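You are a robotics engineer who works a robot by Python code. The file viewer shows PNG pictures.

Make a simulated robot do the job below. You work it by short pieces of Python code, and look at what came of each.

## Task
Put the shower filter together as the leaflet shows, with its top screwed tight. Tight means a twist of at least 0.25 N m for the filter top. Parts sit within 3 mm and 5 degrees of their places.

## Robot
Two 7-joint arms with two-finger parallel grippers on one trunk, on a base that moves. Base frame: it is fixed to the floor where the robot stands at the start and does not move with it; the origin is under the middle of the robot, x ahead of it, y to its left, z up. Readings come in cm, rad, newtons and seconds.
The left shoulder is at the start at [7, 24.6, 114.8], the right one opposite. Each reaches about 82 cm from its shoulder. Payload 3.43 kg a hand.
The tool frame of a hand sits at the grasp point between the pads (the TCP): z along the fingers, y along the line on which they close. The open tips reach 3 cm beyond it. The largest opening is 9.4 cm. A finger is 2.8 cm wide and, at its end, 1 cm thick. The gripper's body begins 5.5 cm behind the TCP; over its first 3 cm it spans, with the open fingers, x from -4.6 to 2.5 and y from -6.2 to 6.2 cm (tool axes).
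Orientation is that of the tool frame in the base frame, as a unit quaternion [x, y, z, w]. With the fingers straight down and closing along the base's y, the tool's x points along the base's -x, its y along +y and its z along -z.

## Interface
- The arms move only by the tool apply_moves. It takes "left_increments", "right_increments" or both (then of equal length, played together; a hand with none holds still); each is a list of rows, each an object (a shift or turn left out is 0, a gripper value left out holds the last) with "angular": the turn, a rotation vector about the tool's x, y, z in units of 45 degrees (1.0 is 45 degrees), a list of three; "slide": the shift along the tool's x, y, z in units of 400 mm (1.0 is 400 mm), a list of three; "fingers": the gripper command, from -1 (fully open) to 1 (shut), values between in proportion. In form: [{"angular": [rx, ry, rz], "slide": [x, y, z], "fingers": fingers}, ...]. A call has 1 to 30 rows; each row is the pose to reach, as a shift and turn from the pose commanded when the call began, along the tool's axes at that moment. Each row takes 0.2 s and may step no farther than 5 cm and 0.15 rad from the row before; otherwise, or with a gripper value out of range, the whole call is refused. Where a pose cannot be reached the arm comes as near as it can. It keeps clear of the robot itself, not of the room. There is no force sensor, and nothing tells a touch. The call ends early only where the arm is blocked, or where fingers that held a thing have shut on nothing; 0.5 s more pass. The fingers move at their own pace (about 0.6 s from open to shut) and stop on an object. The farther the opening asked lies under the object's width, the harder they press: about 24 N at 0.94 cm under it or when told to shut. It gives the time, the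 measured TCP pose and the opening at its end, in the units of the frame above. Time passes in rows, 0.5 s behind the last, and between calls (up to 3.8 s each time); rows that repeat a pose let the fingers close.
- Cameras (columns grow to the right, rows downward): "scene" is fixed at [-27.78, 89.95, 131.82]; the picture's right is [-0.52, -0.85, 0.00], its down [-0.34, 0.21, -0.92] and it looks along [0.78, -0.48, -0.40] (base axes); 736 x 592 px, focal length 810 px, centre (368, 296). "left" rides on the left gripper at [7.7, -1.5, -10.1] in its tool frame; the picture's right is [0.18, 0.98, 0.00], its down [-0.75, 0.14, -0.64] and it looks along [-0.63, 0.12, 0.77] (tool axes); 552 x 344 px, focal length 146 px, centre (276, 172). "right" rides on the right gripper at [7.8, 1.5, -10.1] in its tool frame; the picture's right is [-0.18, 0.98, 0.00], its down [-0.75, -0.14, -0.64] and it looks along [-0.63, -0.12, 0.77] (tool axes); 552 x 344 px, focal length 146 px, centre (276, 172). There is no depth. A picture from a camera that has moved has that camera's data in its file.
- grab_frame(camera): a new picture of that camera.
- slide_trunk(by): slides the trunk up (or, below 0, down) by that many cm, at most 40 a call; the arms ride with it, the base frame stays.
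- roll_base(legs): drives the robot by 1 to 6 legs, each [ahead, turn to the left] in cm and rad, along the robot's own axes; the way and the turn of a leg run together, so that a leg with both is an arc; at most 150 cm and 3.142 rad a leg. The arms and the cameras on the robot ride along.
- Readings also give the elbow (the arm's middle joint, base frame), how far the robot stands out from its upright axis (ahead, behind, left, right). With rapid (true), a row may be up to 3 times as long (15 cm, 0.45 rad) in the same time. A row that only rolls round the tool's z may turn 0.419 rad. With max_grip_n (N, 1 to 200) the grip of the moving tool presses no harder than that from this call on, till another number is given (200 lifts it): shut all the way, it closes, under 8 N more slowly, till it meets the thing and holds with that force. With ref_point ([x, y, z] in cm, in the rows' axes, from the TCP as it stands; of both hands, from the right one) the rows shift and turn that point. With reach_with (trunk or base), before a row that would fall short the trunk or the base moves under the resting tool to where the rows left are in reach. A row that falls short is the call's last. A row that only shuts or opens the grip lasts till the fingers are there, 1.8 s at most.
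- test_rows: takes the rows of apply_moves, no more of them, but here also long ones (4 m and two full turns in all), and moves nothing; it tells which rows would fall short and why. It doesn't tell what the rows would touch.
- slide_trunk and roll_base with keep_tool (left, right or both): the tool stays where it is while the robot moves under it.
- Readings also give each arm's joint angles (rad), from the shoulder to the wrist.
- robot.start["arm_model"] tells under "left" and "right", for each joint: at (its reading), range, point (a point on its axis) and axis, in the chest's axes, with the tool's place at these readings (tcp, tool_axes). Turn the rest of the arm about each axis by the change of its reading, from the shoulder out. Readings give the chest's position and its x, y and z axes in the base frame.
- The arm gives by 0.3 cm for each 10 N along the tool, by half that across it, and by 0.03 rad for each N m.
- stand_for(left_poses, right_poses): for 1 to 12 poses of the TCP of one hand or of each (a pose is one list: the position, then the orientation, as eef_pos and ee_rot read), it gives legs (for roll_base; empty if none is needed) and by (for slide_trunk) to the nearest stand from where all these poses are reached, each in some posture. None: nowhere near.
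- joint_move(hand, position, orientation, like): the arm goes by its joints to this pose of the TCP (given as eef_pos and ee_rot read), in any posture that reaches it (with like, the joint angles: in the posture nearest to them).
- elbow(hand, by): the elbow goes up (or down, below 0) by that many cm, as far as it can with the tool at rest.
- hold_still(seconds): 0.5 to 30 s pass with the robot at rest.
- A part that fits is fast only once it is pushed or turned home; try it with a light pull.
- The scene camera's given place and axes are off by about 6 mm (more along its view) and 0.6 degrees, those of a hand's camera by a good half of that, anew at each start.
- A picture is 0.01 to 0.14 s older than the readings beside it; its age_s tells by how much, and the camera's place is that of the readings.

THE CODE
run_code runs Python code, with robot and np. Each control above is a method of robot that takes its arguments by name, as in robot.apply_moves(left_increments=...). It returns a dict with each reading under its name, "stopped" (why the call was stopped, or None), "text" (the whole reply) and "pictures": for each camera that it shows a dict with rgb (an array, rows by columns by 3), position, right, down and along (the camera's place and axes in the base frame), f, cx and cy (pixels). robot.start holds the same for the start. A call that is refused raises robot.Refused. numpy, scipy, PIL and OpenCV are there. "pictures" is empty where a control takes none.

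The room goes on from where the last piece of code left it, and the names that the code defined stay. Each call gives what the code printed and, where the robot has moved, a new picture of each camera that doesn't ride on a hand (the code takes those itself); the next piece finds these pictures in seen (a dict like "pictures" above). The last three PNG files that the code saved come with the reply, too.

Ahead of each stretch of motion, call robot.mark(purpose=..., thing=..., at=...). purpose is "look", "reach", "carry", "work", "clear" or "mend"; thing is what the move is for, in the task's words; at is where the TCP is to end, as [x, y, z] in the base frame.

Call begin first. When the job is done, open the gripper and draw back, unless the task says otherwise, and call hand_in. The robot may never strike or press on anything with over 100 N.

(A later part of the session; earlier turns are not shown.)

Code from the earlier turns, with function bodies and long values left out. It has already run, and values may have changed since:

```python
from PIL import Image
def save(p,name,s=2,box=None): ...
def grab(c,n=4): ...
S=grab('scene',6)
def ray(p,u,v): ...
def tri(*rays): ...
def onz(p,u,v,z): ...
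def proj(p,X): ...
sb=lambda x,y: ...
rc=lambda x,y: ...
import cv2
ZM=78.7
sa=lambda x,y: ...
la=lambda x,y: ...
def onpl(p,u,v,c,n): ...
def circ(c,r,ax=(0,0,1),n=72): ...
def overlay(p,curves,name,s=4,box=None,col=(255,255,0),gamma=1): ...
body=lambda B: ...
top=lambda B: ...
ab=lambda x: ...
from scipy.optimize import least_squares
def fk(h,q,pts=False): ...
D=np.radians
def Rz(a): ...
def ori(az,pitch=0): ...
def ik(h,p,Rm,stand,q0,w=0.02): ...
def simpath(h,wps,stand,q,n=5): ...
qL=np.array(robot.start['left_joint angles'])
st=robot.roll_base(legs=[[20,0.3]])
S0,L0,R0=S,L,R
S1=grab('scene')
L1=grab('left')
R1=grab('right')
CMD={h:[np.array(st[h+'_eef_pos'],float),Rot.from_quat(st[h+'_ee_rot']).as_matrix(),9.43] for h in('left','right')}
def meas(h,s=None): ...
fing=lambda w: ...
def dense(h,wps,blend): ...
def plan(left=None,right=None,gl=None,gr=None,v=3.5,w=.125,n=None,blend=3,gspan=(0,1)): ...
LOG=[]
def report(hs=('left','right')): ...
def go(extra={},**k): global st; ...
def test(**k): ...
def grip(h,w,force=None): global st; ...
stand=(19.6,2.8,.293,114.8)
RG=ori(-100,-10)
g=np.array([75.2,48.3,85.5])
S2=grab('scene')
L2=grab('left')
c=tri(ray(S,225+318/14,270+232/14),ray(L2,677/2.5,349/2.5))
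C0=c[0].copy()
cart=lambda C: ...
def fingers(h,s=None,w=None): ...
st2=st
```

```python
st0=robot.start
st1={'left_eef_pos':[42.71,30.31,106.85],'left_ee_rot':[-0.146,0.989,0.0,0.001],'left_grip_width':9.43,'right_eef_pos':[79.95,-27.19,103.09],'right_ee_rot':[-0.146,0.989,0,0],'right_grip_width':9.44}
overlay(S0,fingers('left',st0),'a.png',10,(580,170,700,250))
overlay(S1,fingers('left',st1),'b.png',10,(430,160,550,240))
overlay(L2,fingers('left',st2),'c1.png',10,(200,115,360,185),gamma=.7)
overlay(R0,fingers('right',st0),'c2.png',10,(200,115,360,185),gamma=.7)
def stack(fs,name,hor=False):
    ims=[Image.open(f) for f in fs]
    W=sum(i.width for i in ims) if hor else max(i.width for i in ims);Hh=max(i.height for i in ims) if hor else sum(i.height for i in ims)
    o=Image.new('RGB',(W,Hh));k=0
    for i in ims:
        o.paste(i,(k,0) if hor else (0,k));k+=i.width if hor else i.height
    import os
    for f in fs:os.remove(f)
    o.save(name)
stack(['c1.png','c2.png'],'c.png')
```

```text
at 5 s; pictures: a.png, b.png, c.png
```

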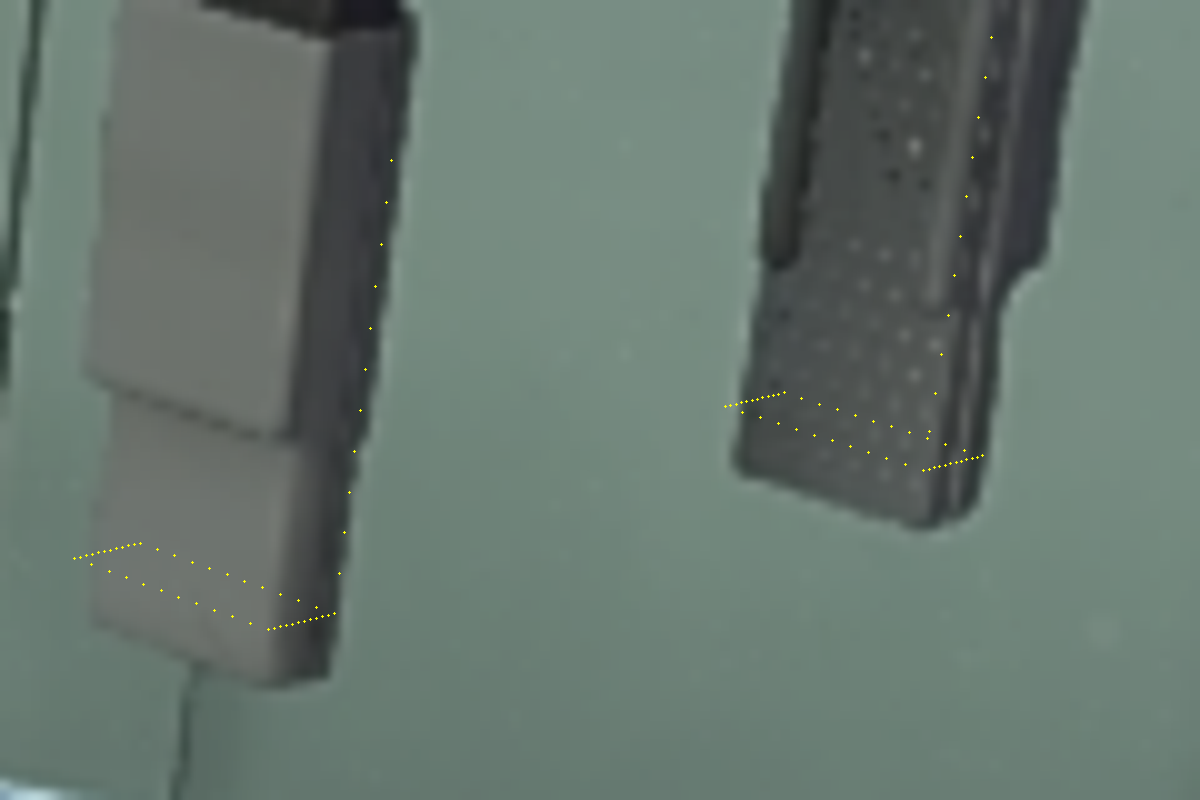

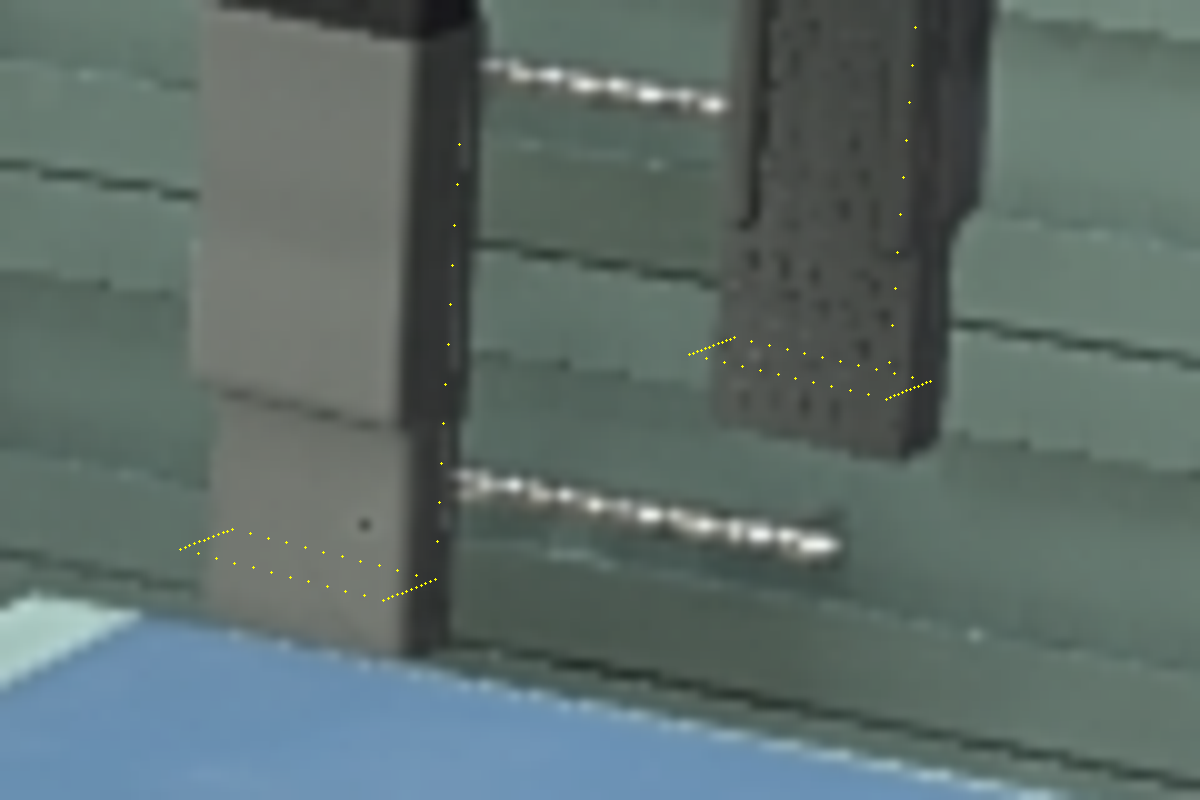

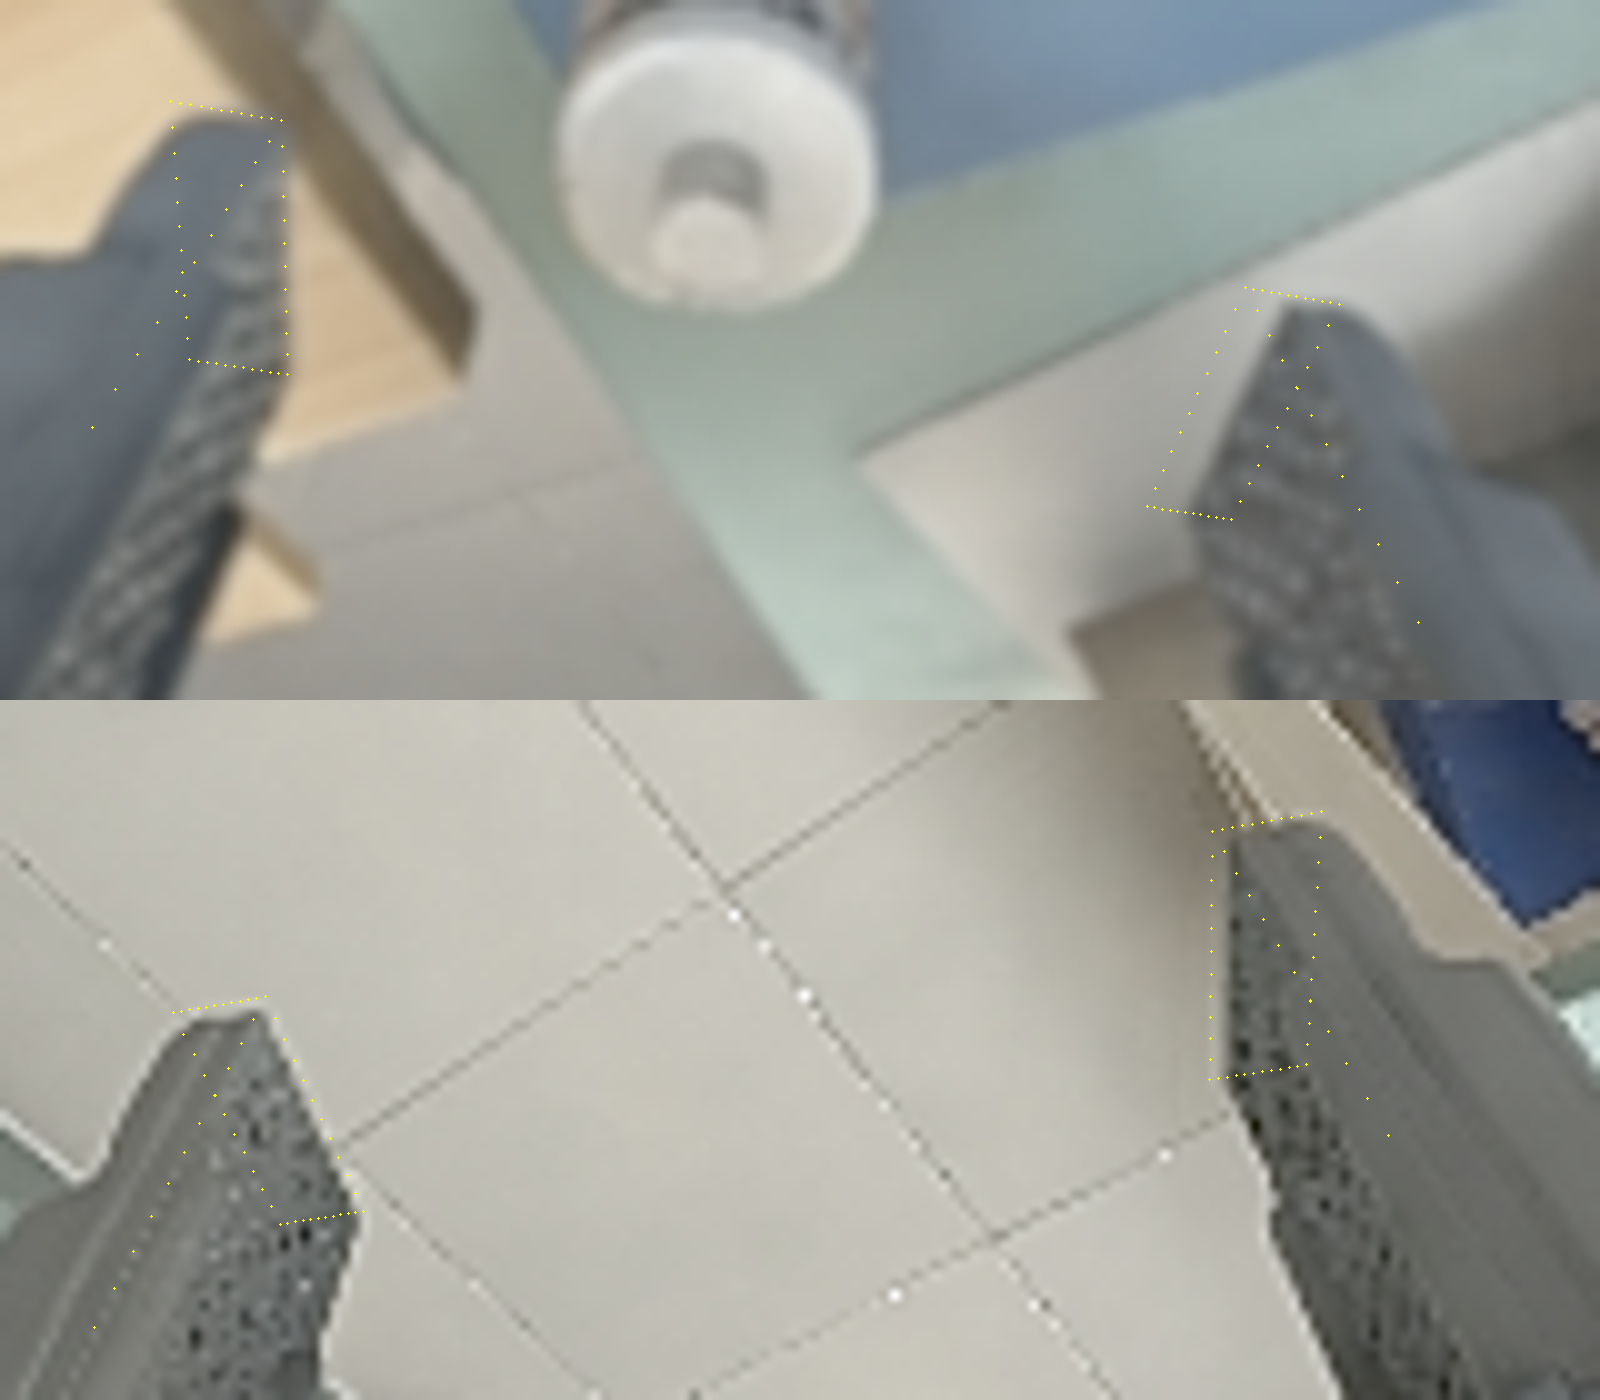

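```python
CAL={c:np.zeros(6) for c in('scene','left','right')}
for p,c in((S0,'scene'),(S1,'scene'),(S2,'scene'),(L0,'left'),(L1,'left'),(L2,'left'),(R0,'right'),(R1,'right')):p['cam']=c
_g=grab
def grab(c,n=4):
    p=_g(c,n);p['cam']=c;p['st']=st;return p
def cal(p,x=None):
    x=CAL[p['cam']] if x is None else x
    Rc=np.stack([p['right'],p['down'],p['along']],1);q=dict(p)
    q['position']=p['position']+Rc@x[:3];Rc=Rc@cv2.Rodrigues(x[3:6])[0]
    q['right'],q['down'],q['along']=Rc.T;return q
# finger observations: picture, state, hand, (sx,sy,outer), uv
FO=[(S0,st0,'left',(-1,1,1),(588.7,232.4)),(S0,st0,'left',(1,1,1),(607.2,239.0)),(S0,st0,'left',(1,1,0),(612.8,237.8)),(S0,st0,'left',(-1,-1,0),(653.2,217.0)),(S0,st0,'left',(1,-1,0),(672.5,223.0)),(S0,st0,'left',(1,-1,1),(677.5,221.6)),
(S1,st1,'left',(1,1,1),(470.3,226.0)),(S1,st1,'left',(1,1,0),(475.0,224.2)),(S1,st1,'left',(-1,-1,0),(501.3,202.0)),(S1,st1,'left',(1,-1,0),(520.2,206.3)),(S1,st1,'left',(1,-1,1),(524.0,204.3)),
(S2,st2,'left',(-1,1,0),(260.5,269.8)),(S2,st2,'left',(1,1,1),(280.8,271.7)),(S2,st2,'left',(-1,-1,0),(244.3,248.1)),(S2,st2,'left',(1,-1,0),(261.8,248.6)),
(L2,st2,'left',(1,-1,0),(229.0,128.0)),(L2,st2,'left',(-1,-1,0),(229.0,153.2)),(L2,st2,'left',(1,1,0),(328.8,145.2)),(L2,st2,'left',(-1,1,0),(318.6,166.3)),
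(R0,st0,'right',(1,-1,0),(226.0,145.9)),(R0,st0,'right',(-1,-1,0),(235.9,166.8)),(R0,st0,'right',(1,1,0),(323.0,128.2)),(R0,st0,'right',(-1,1,0),(322.8,153.0))]
PO={'hex':[(S0,sb(1440,121)),(R0,rc(558,632)),(R1,(1157/2.5,47/2.5)),(L1,(222/2.5,317/2.5))],
'nip':[(S0,(225+318/14,270+232/14)),(L2,(240+370/12,85+652/12))],
'cap':[(S0,(225+322/14,270+338/14)),(L2,(240+382/12,85+575/12))],
'm1':[(S0,(638,260.5)),(R0,(361.2,148)),(L0,(130.8,177.2))],
'm2':[(S0,(449.5,430)),(L0,(336.8,138)),(L1,(794/2.5,226/2.5))],
'm3':[(S0,sb(965,8)),(R1,(808/2.5,459/2.5))],
'str':[(S0,(355.1,325.2)),(L1,(640/2.5,433/2.5))],
'lf':[(S0,sa(365,955)),(L0,la(882,495))],
'lf2':[(S0,sa(634,1390)),(L0,la(668,205))],
'crank':[(S0,(245,193)),(L2,(30/2.5,358/2.5))]}
PO.pop('crank')
from scipy.ndimage import map_coordinates
def samp(img,uv): return map_coordinates(img,[uv[...,1]-.5,uv[...,0]-.5],order=1,mode='nearest')
def ringpts(p,c,r=2.75,span=1.3,thr=25):
    q=cal(p);a=p['rgb'];red=a[...,0]-.5*(a[...,1]+a[...,2]);out=[]
    for t in np.linspace(0,2*np.pi,36,endpoint=False):
        rr=np.linspace(r-span,r+span,60);uv=proj(q,c+rr[:,None]*[np.cos(t),np.sin(t),0]);v=samp(red,uv)
        if v.max()-v.min()<thr:continue
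        w=np.clip(v-(v.max()+v.min())/2,0,None)
        if w[0]>0 or w[-1]>0:continue
        out.append((uv*w[:,None]).sum(0)/w.sum())
    return np.array(out)
RO=[(p,ringpts(p,onz(p,*uv,79))) for p,uv in((S0,sb(1196,223)),(R0,rc(352,718)),(R1,(410,89)),(L1,(135.2,150.4)))]
print([len(x[1]) for x in RO])
def circres(q,uv,c,r,ax=np.array([0,0,1.])):
    d=q['along']+np.outer((uv[:,0]-q['cx'])/q['f'],q['right'])+np.outer((uv[:,1]-q['cy'])/q['f'],q['down'])
    X=q['position']+d*(((c-q['position'])@ax)/(d@ax))[:,None]-c
    u=X/np.linalg.norm(X,axis=1)[:,None];a=proj(q,c+r*u);t=proj(q,c+r*u+.01*np.cross(ax,u))-a;t/=np.linalg.norm(t,axis=1)[:,None]
    e=uv-a;return e[:,0]*t[:,1]-e[:,1]*t[:,0]
V={'scene':np.zeros(6),'left':np.zeros(6),'right':np.zeros(6),'fg':np.array([1.33,.1,.85,3.]),'ring':np.array([75.2,.1,79,2.75])}
for k,o in PO.items():V[k]=tri(*[ray(p,*uv) for p,uv in o])[0]
EXTRA={}
def resid(V):
    r={}
    r['prior']=np.r_[V['scene']/[.5,.5,1,.008,.008,.008],V['left']/[.25,.25,.4,.005,.005,.005],V['right']/[.25,.25,.4,.005,.005,.005],(V['fg']-[1.35,.05,.9,3])/[.1,.15,.15,.05]]
    f=[];hx,gp,th,tz=V['fg']
    for p,s,h,(sx,sy,o),uv in FO:
        t,Rm=meas(h,s);X=t+Rm@[sx*hx,sy*(s[h+'_grip_width']/2+gp+o*th),tz]
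        f+=list((proj(cal(p,V[p['cam']]),X)-uv)/.6)
    r['fing']=np.array(f)
    for k,o in PO.items(): r[k]=np.concatenate([(proj(cal(p,V[p['cam']]),V[k])-uv)/.7 for p,uv in o])
    r['ring']=np.concatenate([circres(cal(p,V[p['cam']]),uv,V['ring'][:3],V['ring'][3])/1.5 for p,uv in RO])
    for k,fn in EXTRA.items(): r[k]=fn(V)
    return r
def solve(V,fn,keys=None,show=None):
    keys=keys or list(V);sz=np.cumsum([0]+[len(V[k]) for k in keys])
    def un(x):
        W=dict(V);W.update({k:x[sz[i]:sz[i+1]] for i,k in enumerate(keys)});return W
    s=least_squares(lambda x:np.concatenate(list(fn(un(x)).values())),np.concatenate([V[k] for k in keys]),loss='soft_l1',f_scale=1.5,x_scale='jac')
    W=un(s.x);sd=un(np.sqrt(np.diag(np.linalg.pinv(s.jac.T@s.jac))))
    for k in (show or keys):print(k,W[k],'+-',sd[k])
    print({k:round(float(np.sqrt(np.mean(v**2))),2) for k,v in fn(W).items()})
    return W
V=solve(V,resid)
for c in CAL:CAL[c]=V[c]
```

```text
[36, 36, 36, 36]
scene [-0.086 -0.525 -1.398  0.001 -0.004  0.002] +- [0.217 0.257 0.126 0.002 0.002 0.002]
left [-0.187 -0.215  0.255 -0.006 -0.003  0.   ] +- [0.055 0.071 0.126 0.003 0.003 0.002]
right [-0.028 -0.066  0.096 -0.001 -0.003  0.008] +- [0.057 0.079 0.138 0.004 0.003 0.003]
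fg [1.361 0.089 0.868 2.99 ] +- [0.019 0.037 0.056 0.049]
ring [75.798  0.013 79.309  2.692] +- [0.137 0.106 0.152 0.034]
hex [66.652 -4.003 85.66 ] +- [0.128 0.118 0.152]
nip [75.038 48.378 86.944] +- [0.094 0.097 0.12 ]
cap [75.008 48.347 85.681] +- [0.094 0.091 0.12 ]
m1 [ 65.828 -25.923  78.932] +- [0.196 0.162 0.224]
m2 [38.109 38.39  78.815] +- [0.132 0.108 0.142]
m3 [103.949  -9.3    78.97 ] +- [0.286 0.184 0.254]
str [66.365 35.047 80.724] +- [0.301 0.173 0.212]
lf [43.832 78.348 90.488] +- [0.227 0.106 0.177]
lf2 [38.648 74.499 79.172] +- [0.218 0.112 0.201]
{'prior': 0.69, 'fing': 0.36, 'hex': 0.39, 'nip': 0.44, 'cap': 0.14, 'm1': 0.69, 'm2': 0.35, 'm3': 0.1, 'str': 0.35, 'lf': 0.11, 'lf2': 0.26, 'ring': 0.12}
at 5 s; pictures: none, as the robot has not moved
```

```python
ZM=79.0
g=np.array([75.02,48.36,84.1])-1.4*RG[:,2]-[.07,.07,-.15]
robot.mark(purpose='reach',thing='filter cartridge',at=g.tolist())
go(left=[(g-4*RG[:,2],RG),(g,RG)],gl=7,v=2.5)
L3=grab('left');S3=grab('scene')
C0=np.array([75.02,48.36,ZM])
cart=lambda C:[circ(C+[0,0,h],r) for h,r in((0,2.15),(6.68,2.15),(7.94,.75))]
overlay(cal(L3),cart(C0),'a.png',6,(190,80,370,220))
```

```text
rows 5
t 6.9 stopped None chest [19.72, 2.82, 114.83]
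left pos [74.79 48.28 85.5 ] d [-0.118  0.229 -0.129] drot(base) [-0.002  0.002  0.004] w 6.99 q [1.763, 0.34, 0.707, 0.932, -0.723, -1.272, 1.887] elbow [43.65, 44.1, 118.1]
at 7 s; pictures: scene, a.png
```

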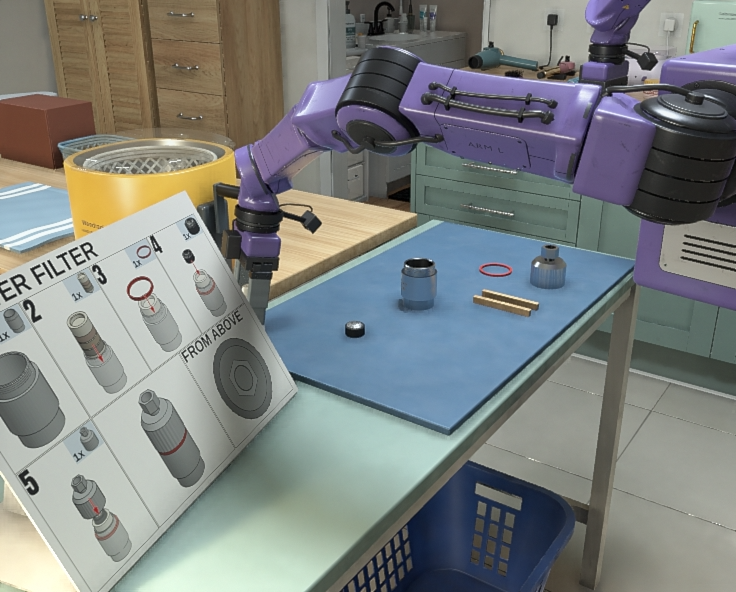

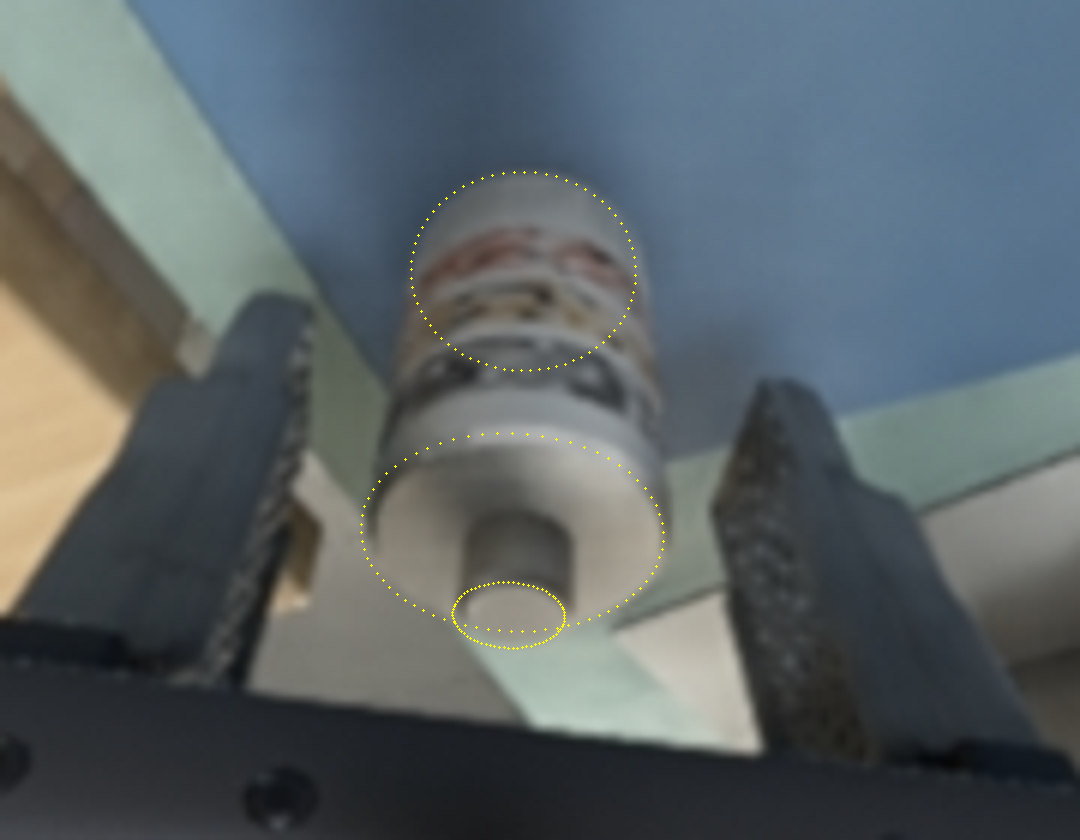

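```python
grip('left',0,force=18)
L4=grab('left')
overlay(cal(L4),cart(C0),'a.png',6,(190,80,370,220))
pL,RL=meas('left')
cL=RL.T@(C0-pL);aL=RL.T@[0,0,-1.];print(cL,aL)   # recess end centre and axis in the left tool frame
AZH=-73;dH=np.array([np.cos(D(AZH)),np.sin(D(AZH)),0])
RLH=ori(AZH,80);pLH=np.array([60,20,102.])
def rgt(az):
    z=-np.array([np.cos(D(az)),np.sin(D(az)),0]);y=np.array([0,0,1.]);return np.stack([np.cross(y,z),y,z],1)
RRH=rgt(AZH);E=pLH+RLH@cL;print(E,RLH@aL)
test(left=[(CMD['left'][0]+[-.5,-1.5,7],None),((68,35,99),ori(-88,30)),(pLH,RLH)],right=[(E+8*dH,RRH)])
```

```text
t 8.0 stopped None chest [19.74, 2.83, 114.83]
left pos [75.05 48.15 85.49] d [ 0.142  0.099 -0.139] drot(base) [-0.002  0.002  0.004] w 4.3 q [1.761, 0.339, 0.707, 0.927, -0.719, -1.274, 1.885] elbow [43.65, 44.1, 118.1]
[0.91  0.053 6.429] [ 0.171 -0.002  0.985]
[ 61.847  13.779 101.78 ] [ 0.294 -0.956 -0.003]
18 every row is in reach
at 8 s; pictures: scene, a.png
```

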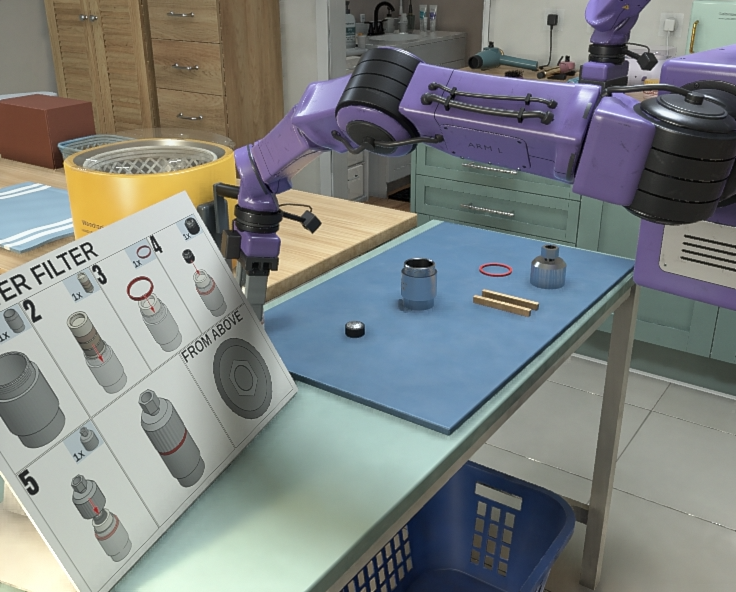

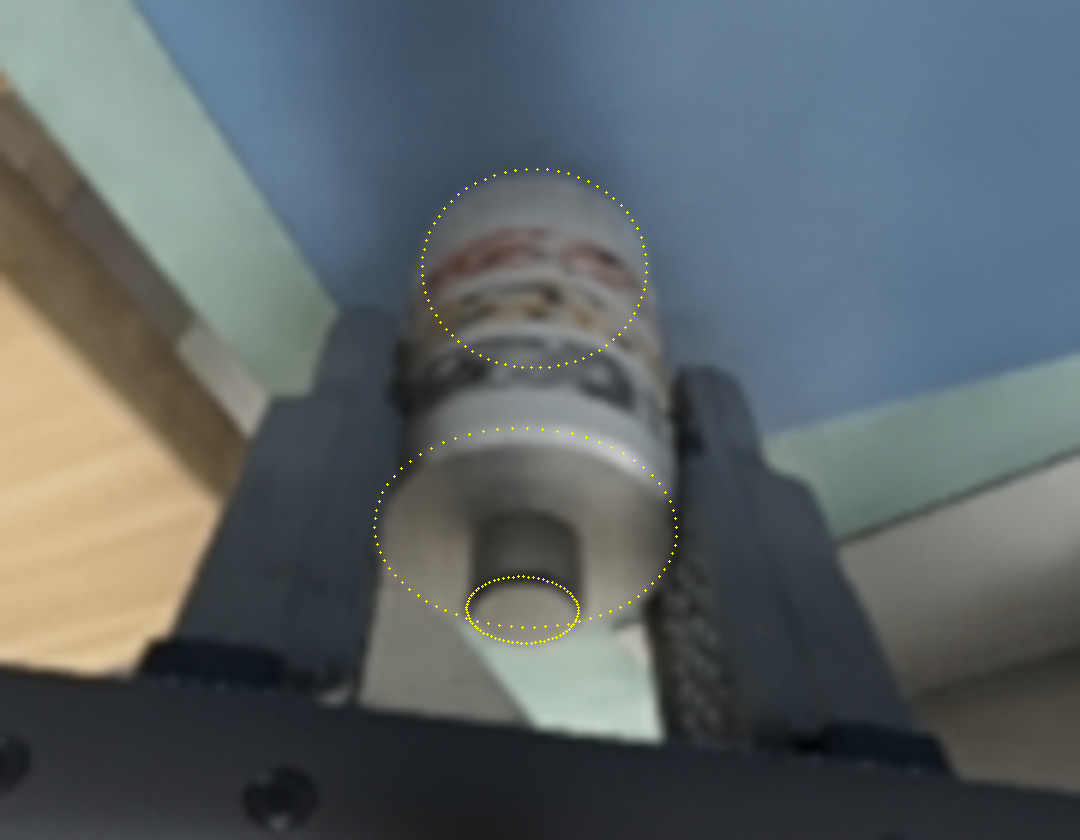

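```python
def fkw(h,s=None):
    s=s or st;C=np.array(s['chest axes']).T;t,Rm=fk(h,np.array(s[h+'_joint angles']));return C@t+s['chest position'],C@Rm
robot.mark(purpose='carry',thing='filter cartridge',at=pLH.tolist())
go(left=[(CMD['left'][0]+[-.5,-1.5,7],None),((68,35,99),ori(-88,30)),(pLH,RLH)],right=[(E+7*dH,RRH)],gr=7.5)
for s,c in LOG: print(fkw('left',s)[0]-c['left'][0],meas('left',s)[0]-c['left'][0],fkw('right',s)[0]-c['right'][0],meas('right',s)[0]-c['right'][0],s['robot x, y, heading'])
L5=grab('left');R5=grab('right');S5=grab('scene')
save(L5,'l.png',2.5);save(R5,'r.png',2.5)
```

```text
rows 18
t 10.3 stopped stopped in row 8 (left hand): the held thing left the tool; the commanded pose is now the measured one chest [19.63, 2.83, 114.88]
left pos [70.27 39.11 96.67] d [10.27 19.11 -5.33] drot(base) [ 1.102  0.135 -0.289] w 0.91 q [2.011, 0.579, 0.85, 1.299, -0.356, -1.428, 2.053] elbow [38.03, 48.57, 123.77]
right pos [ 73.81 -13.78 102.44] d [  9.917 -20.864   0.66 ] drot(base) [-0.916 -0.277 -0.002] w 7.48 q [2.693, 0.314, -0.3, 1.787, 0.846, -1.333, -0.286] elbow [49.91, -23.76, 138.08]
time_s: 10.3
left_eef_pos: [70.27, 39.11, 96.67]
left_ee_rot: [-0.687, 0.712, -0.105, -0.1]
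left_grip_width: 0.91
left_joint angles: [2.011, 0.579, 0.85, 1.299, -0.356, -1.428, 2.053]
left_elbow: [38.03, 48.57, 123.77]
right_eef_pos: [73.81, -13.78, 102.44]
right_ee_rot: [-0.139, 0.943, 0.299, -0.045]
right_grip_width: 7.48
right_joint angles: [2.693, 0.314, -0.3, 1.787, 0.846, -1.333, -0.286]
right_elbow: [49.91, -23.76, 138.08]
left joints allow a turn about the tool's z of: [5.76, -1.571]
right joints allow a turn about the tool's z of: [3.491, -3.665]
trunk travel left (down, up): [-72.9, 11.1]
robot x, y, heading: [19.64, 2.85, 0.295]
stands out: [66.5, 27.2, 46.6, 48.1]
chest position: [19.63, 2.83, 114.88]
chest axes: [[0.9575, 0.2885, -0.0002], [-0.2885, 0.9575, 0.0001], [0.0002, 0.0, 1.0]]
stopped in row 8 (left hand): the held thing left the tool; the commanded pose is now the measured one
[ 0.006  0.013 -0.255] [ 0.071  0.069 -0.193] [ 0.047 -0.012 -0.016] [ 0.09  0.06 -0.05] [19.63, 2.85, 0.295]
[ 0.022  0.101 -0.038] [-0.118  0.229 -0.129] [ 0.117 -0.021  0.007] [ 0.09  0.04 -0.05] [19.64, 2.85, 0.295]
[10.14  19.033 -5.267] [10.27 19.11 -5.33] [  9.784 -20.874   0.703] [  9.917 -20.864   0.66 ] [19.64, 2.85, 0.295]
at 10 s; pictures: scene, l.png, r.png
```

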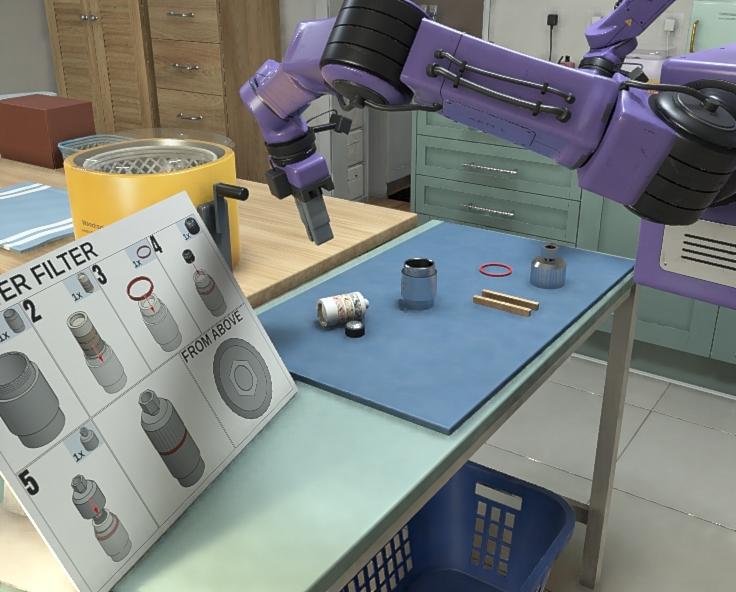

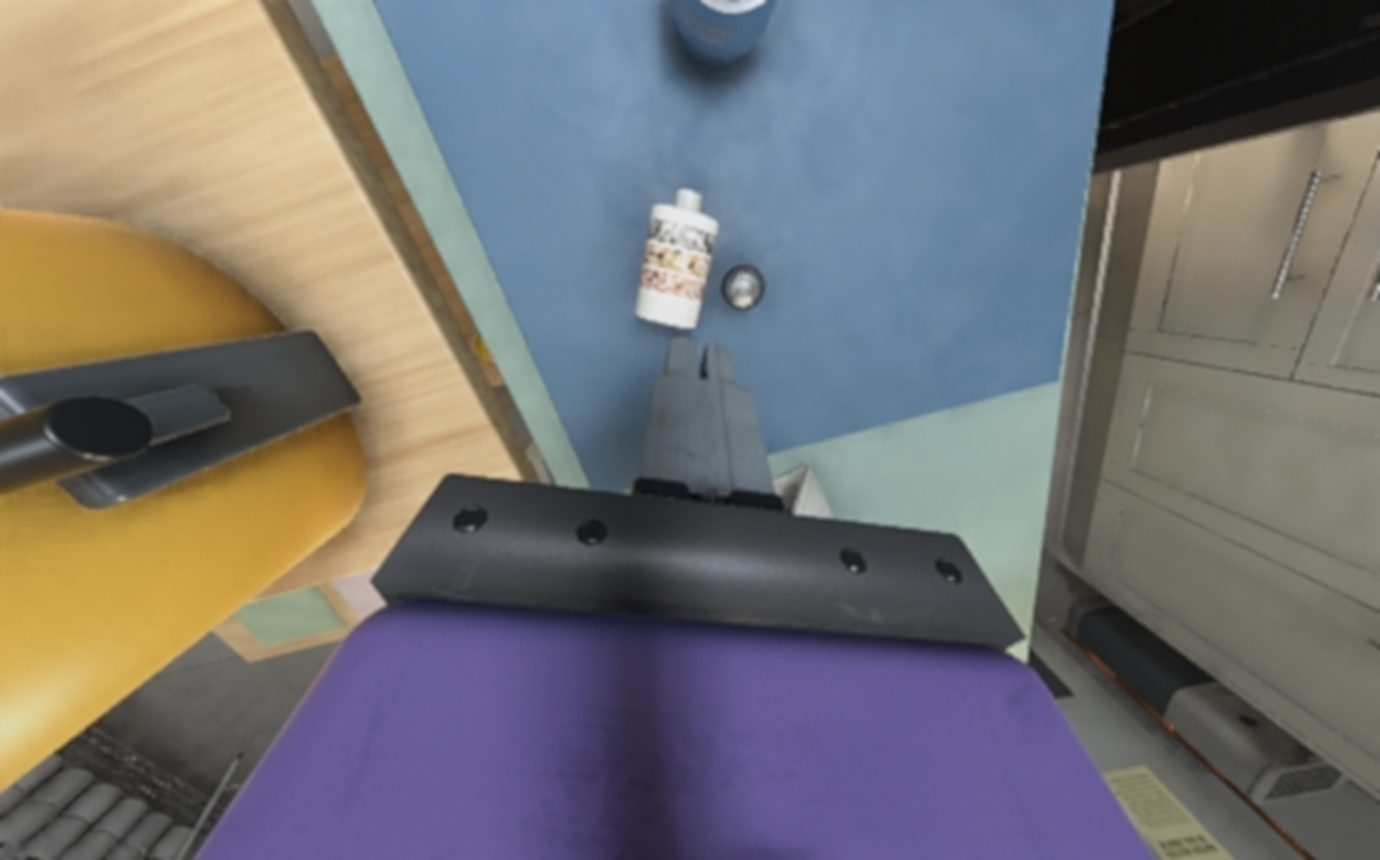

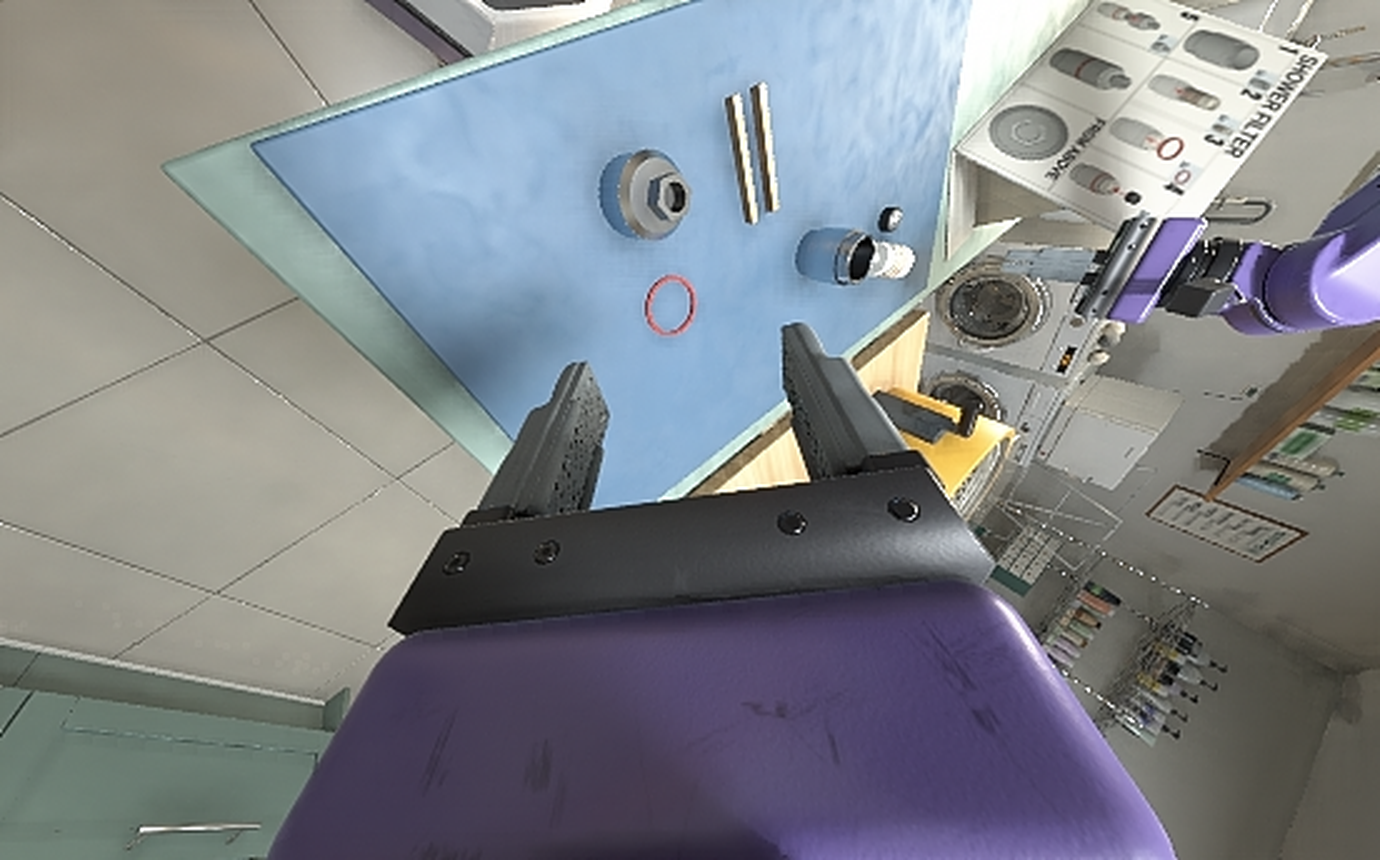

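```python
r=robot.grab_frame(camera='scene');print(r['text'])
st5=st
L6=grab('left');R6=grab('right');S6=grab('scene')
print(np.abs(S6['rgb']-S5['rgb'])[285:340,310:375].max())
save(S6,'a.png',14,(305,280,385,345));save(L6,'b.png',12,(235,60,325,145));save(R6,'c.png',8,(230,20,420,145))
```

```text
taken
2.25
at 10 s; pictures: a.png, b.png, c.png
```

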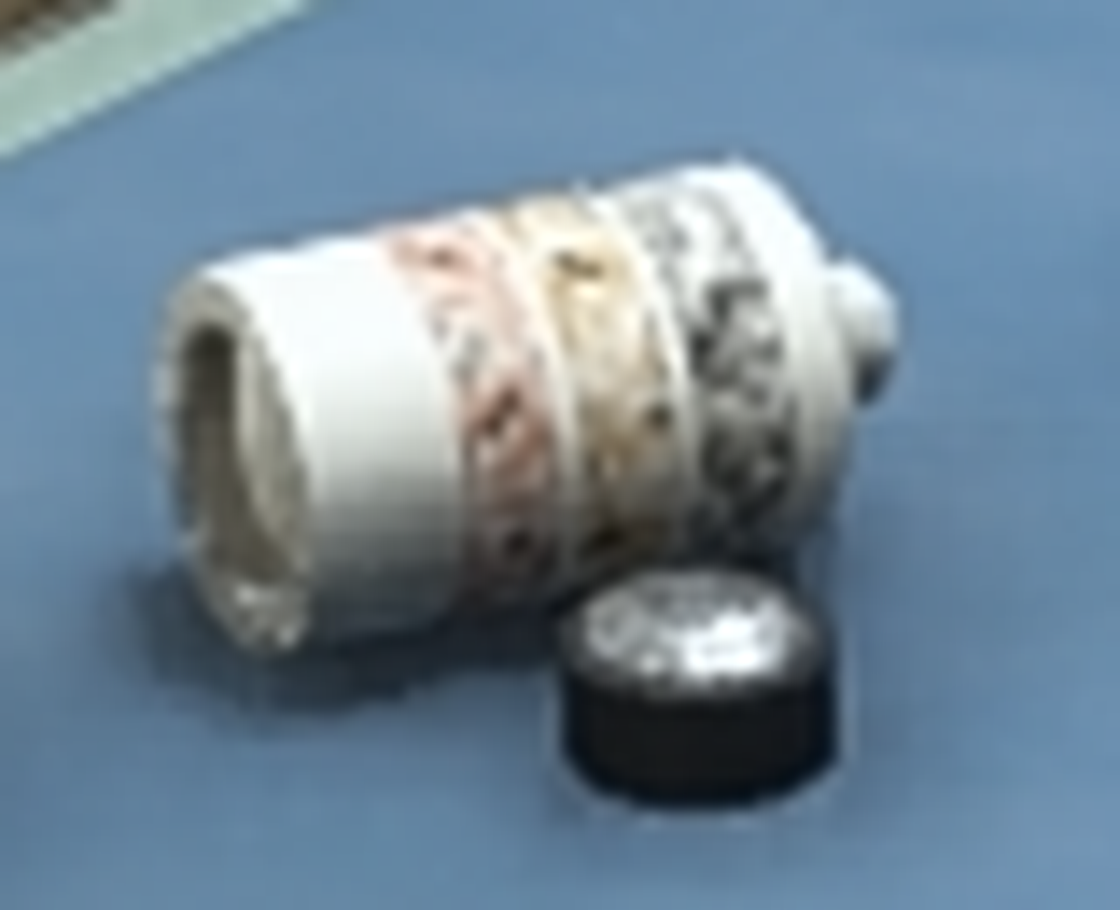

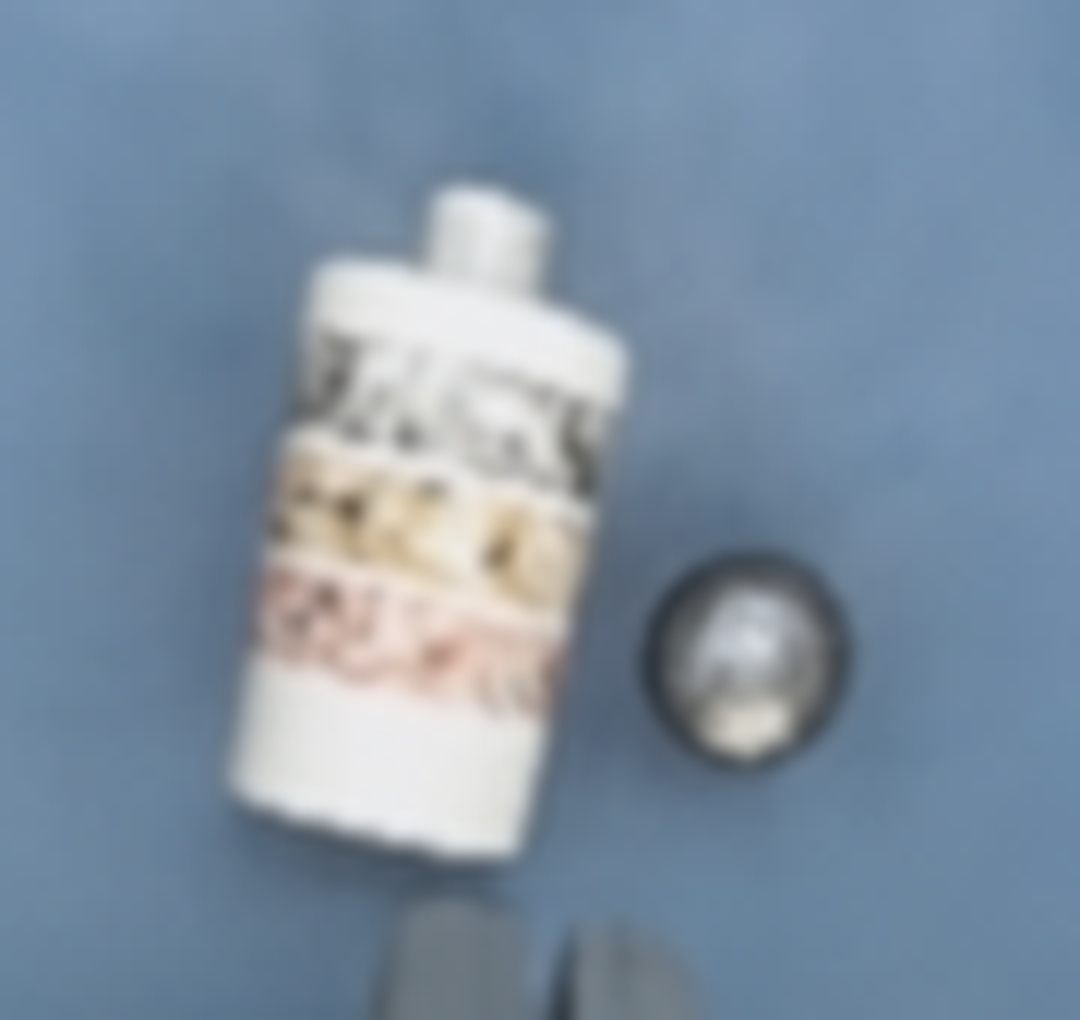

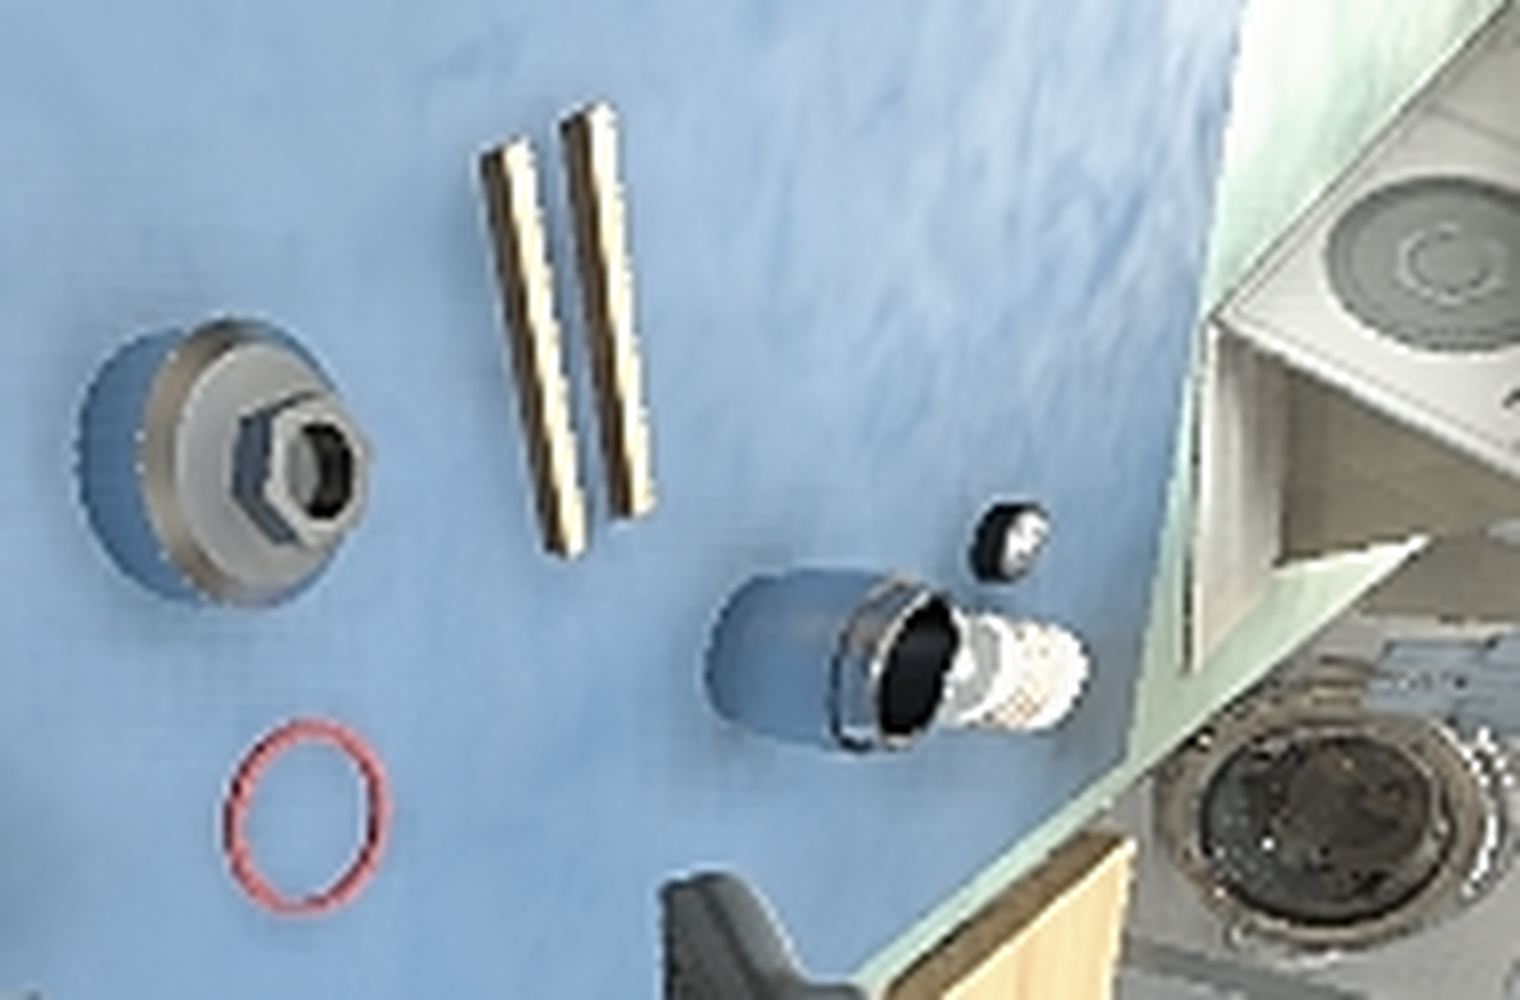

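```python
for h in CMD: CMD[h][:2]=meas(h)
PO['hex'].append((R6,(230+320/8,20+471/8)))
PO['str']=[(S0,(355.05,325.3)),(L1,(640/2.5,433/2.5)),(L6,(235+749/12,60+661/12)),(R6,(230+1021/8,20+539/8))]
PO['m1'].append((R6,(252/2.5,146/2.5)))
PO['crank']=[(S0,(245,193)),(L2,(30/2.5,358/2.5)),(L6,(99/2.5,427/2.5))];V['crank']=np.array([88.2,41.7,96.4])
RO.append((R6,ringpts(R6,V['ring'][:3])))
V=solve(V,resid)
for c in CAL:CAL[c]=V[c]
print('recess',tri(ray(cal(S6),305+236/14,280+462/14),ray(cal(L6),235+372/12,60+825/12)))
print('spigot end',onz(cal(L6),235+472/12,60+310/12,81.15),onz(cal(L6),235+372/12,60+825/12,81.15),onz(cal(L6),235+494/12,60+203/12,81.15))
print('housing mouth',tri(ray(cal(S6),385+486/14,250+188/14),ray(cal(R6),230+918/8,20+665/8)))
print('stand back corner',onz(cal(L2),200+855/10,115+460/10,78.3),onz(cal(R6),230+1190/8,20+680/8,78.3),onz(cal(L2),945/2.5,293/2.5,78.3))
```

```text
scene [-0.108 -0.497 -1.483  0.001 -0.004  0.002] +- [0.191 0.233 0.122 0.002 0.002 0.001]
left [-0.243 -0.109  0.098 -0.002  0.    -0.001] +- [0.052 0.066 0.105 0.003 0.002 0.002]
right [-0.056  0.023 -0.055  0.003 -0.001  0.008] +- [0.051 0.064 0.1   0.003 0.002 0.002]
fg [1.369 0.132 0.829 2.99 ] +- [0.019 0.032 0.054 0.047]
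ring [75.613  0.142 79.397  2.697] +- [0.092 0.087 0.122 0.03 ]
hex [66.482 -3.881 85.771] +- [0.088 0.097 0.124]
nip [75.041 48.396 86.9  ] +- [0.095 0.096 0.119]
cap [75.011 48.359 85.631] +- [0.096 0.091 0.119]
m1 [ 65.59  -25.673  79.033] +- [0.098 0.118 0.21 ]
m2 [37.952 38.459 78.871] +- [0.125 0.106 0.137]
m3 [103.826  -9.215  79.003] +- [0.262 0.181 0.232]
str [66.492 35.021 80.551] +- [0.105 0.091 0.138]
lf [43.523 78.437 90.611] +- [0.201 0.103 0.159]
lf2 [38.334 74.593 79.342] +- [0.195 0.107 0.181]
crank [89.566 42.158 96.366] +- [0.465 0.158 0.21 ]
{'prior': 0.62, 'fing': 0.47, 'hex': 0.41, 'nip': 0.42, 'cap': 0.2, 'm1': 0.83, 'm2': 0.58, 'm3': 0.17, 'str': 0.59, 'lf': 0.16, 'lf2': 0.35, 'crank': 4.28, 'ring': 0.13}
recess (array([71.698, 37.989, 81.389]), [0.12, 0.12])
spigot end [71.222 31.252 81.15 ] [71.762 38.126 81.15 ] [71.107 29.991 81.15 ]
housing mouth (array([70.681, 20.382, 86.245]), [0.05, 0.05])
stand back corner [72.25  61.101 78.3  ] [72.659 60.6   78.3  ] [56.837 49.587 78.3  ]
at 10 s; pictures: none, as the robot has not moved
```

```python
PO.pop('crank');V.pop('crank')
AZ=-94.4;sd=np.array([np.cos(D(AZ)),np.sin(D(AZ)),0]);E0=np.array([71.73,38.05,81.2])
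RG2=ori(AZ,35);g2=E0+2.5*sd-RG2@[1.4,0,3];print(g2)
B=np.array([70.68,20.38,ZM])
cL=RG2.T@(E0-g2);RI=ori(228,-55);pI=B+[0,0,7.15+8.0+1]-RI@cL;print(pI,RI@RG2.T@sd)
test(left=[(g2+[0,.5,6],RG2),(g2,RG2)],gl=6)
simpath('left',[('g',g2,RG2),('up',g2+[0,0,6],RG2),('over',pI,RI),('in',pI-[0,0,6.5],RI)],stand,np.array(st['left_joint angles']))
test(left=[(g2,RG2),(g2+[0,0,6],RG2),(pI,RI),(pI-[0,0,6.5],RI)],gl=6,w=.145,v=4.5)
```

```text
[71.758 38.416 82.854]
[69.573 19.151 95.518] [-0. -0. -1.]
6 every row is in reach
left g          err 0.00 max 0.00 [ 1.63  0.37  0.68  0.82  0.2  -1.44  1.54] elbow [ 43.  45. 114.]
left up         err 0.00 max 0.00 [ 1.77  0.43  0.71  0.95  0.17 -1.48  1.64] elbow [ 42.  46. 118.]
left over       err 0.00 max 0.00 [ 2.14 -0.17  0.84  1.7  -1.32 -1.64  2.87] elbow [ 45.  29. 128.]
left in         err 0.00 max 0.00 [ 2.   -0.25  0.74  1.62 -1.41 -1.59  2.94] elbow [ 47.  27. 124.]
22 every row is in reach
at 10 s; pictures: scene
```

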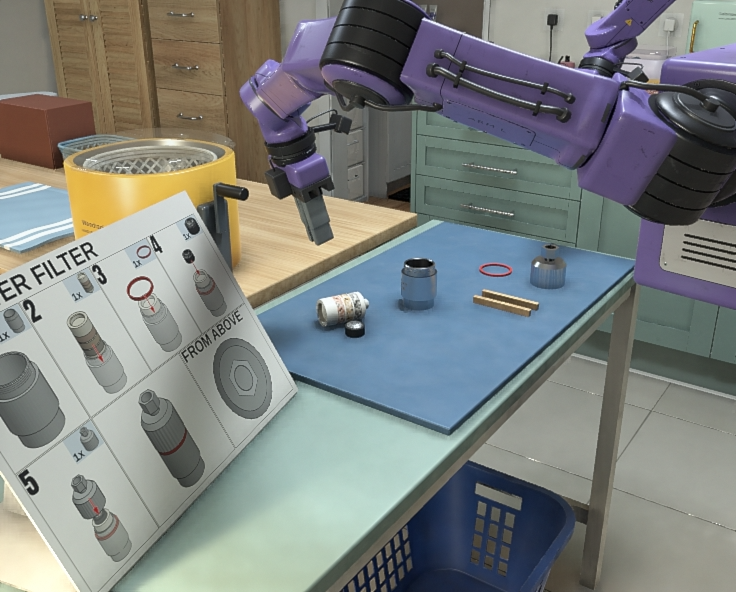

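```python
robot.mark(purpose='mend',thing='filter cartridge',at=g2.tolist())
go(left=[(g2+[0,.3,6],RG2),(g2+[0,0,.1],RG2)],gl=6,v=2.8,extra={'max_grip_n':200})
print(fkw('left')[0])
L7=grab('left');S7=grab('scene')
def cartm(E,a):return [circ(E+a*h,r,a) for h,r in((0,2.15),(0,1.6),(6.8,2.15),(8.05,.75))]
overlay(cal(L7),cartm(E0,sd),'a.png',6,(190,60,370,220))
overlay(cal(S7),cartm(E0,sd)+fingers('left'),'b.png',10,(280,260,385,350))
```

```text
rows 7
t 12.4 stopped None chest [19.63, 2.82, 114.83]
left pos [71.66 38.44 82.81] d [-0.098  0.024 -0.144] drot(base) [-0.001 -0.    -0.   ] w 6.02 q [1.527, 0.463, 0.998, 0.831, -0.098, -1.484, 1.663] elbow [42.12, 46.45, 112.37]
[71.591 38.486 82.859]
at 12 s; pictures: scene, a.png, b.png
```

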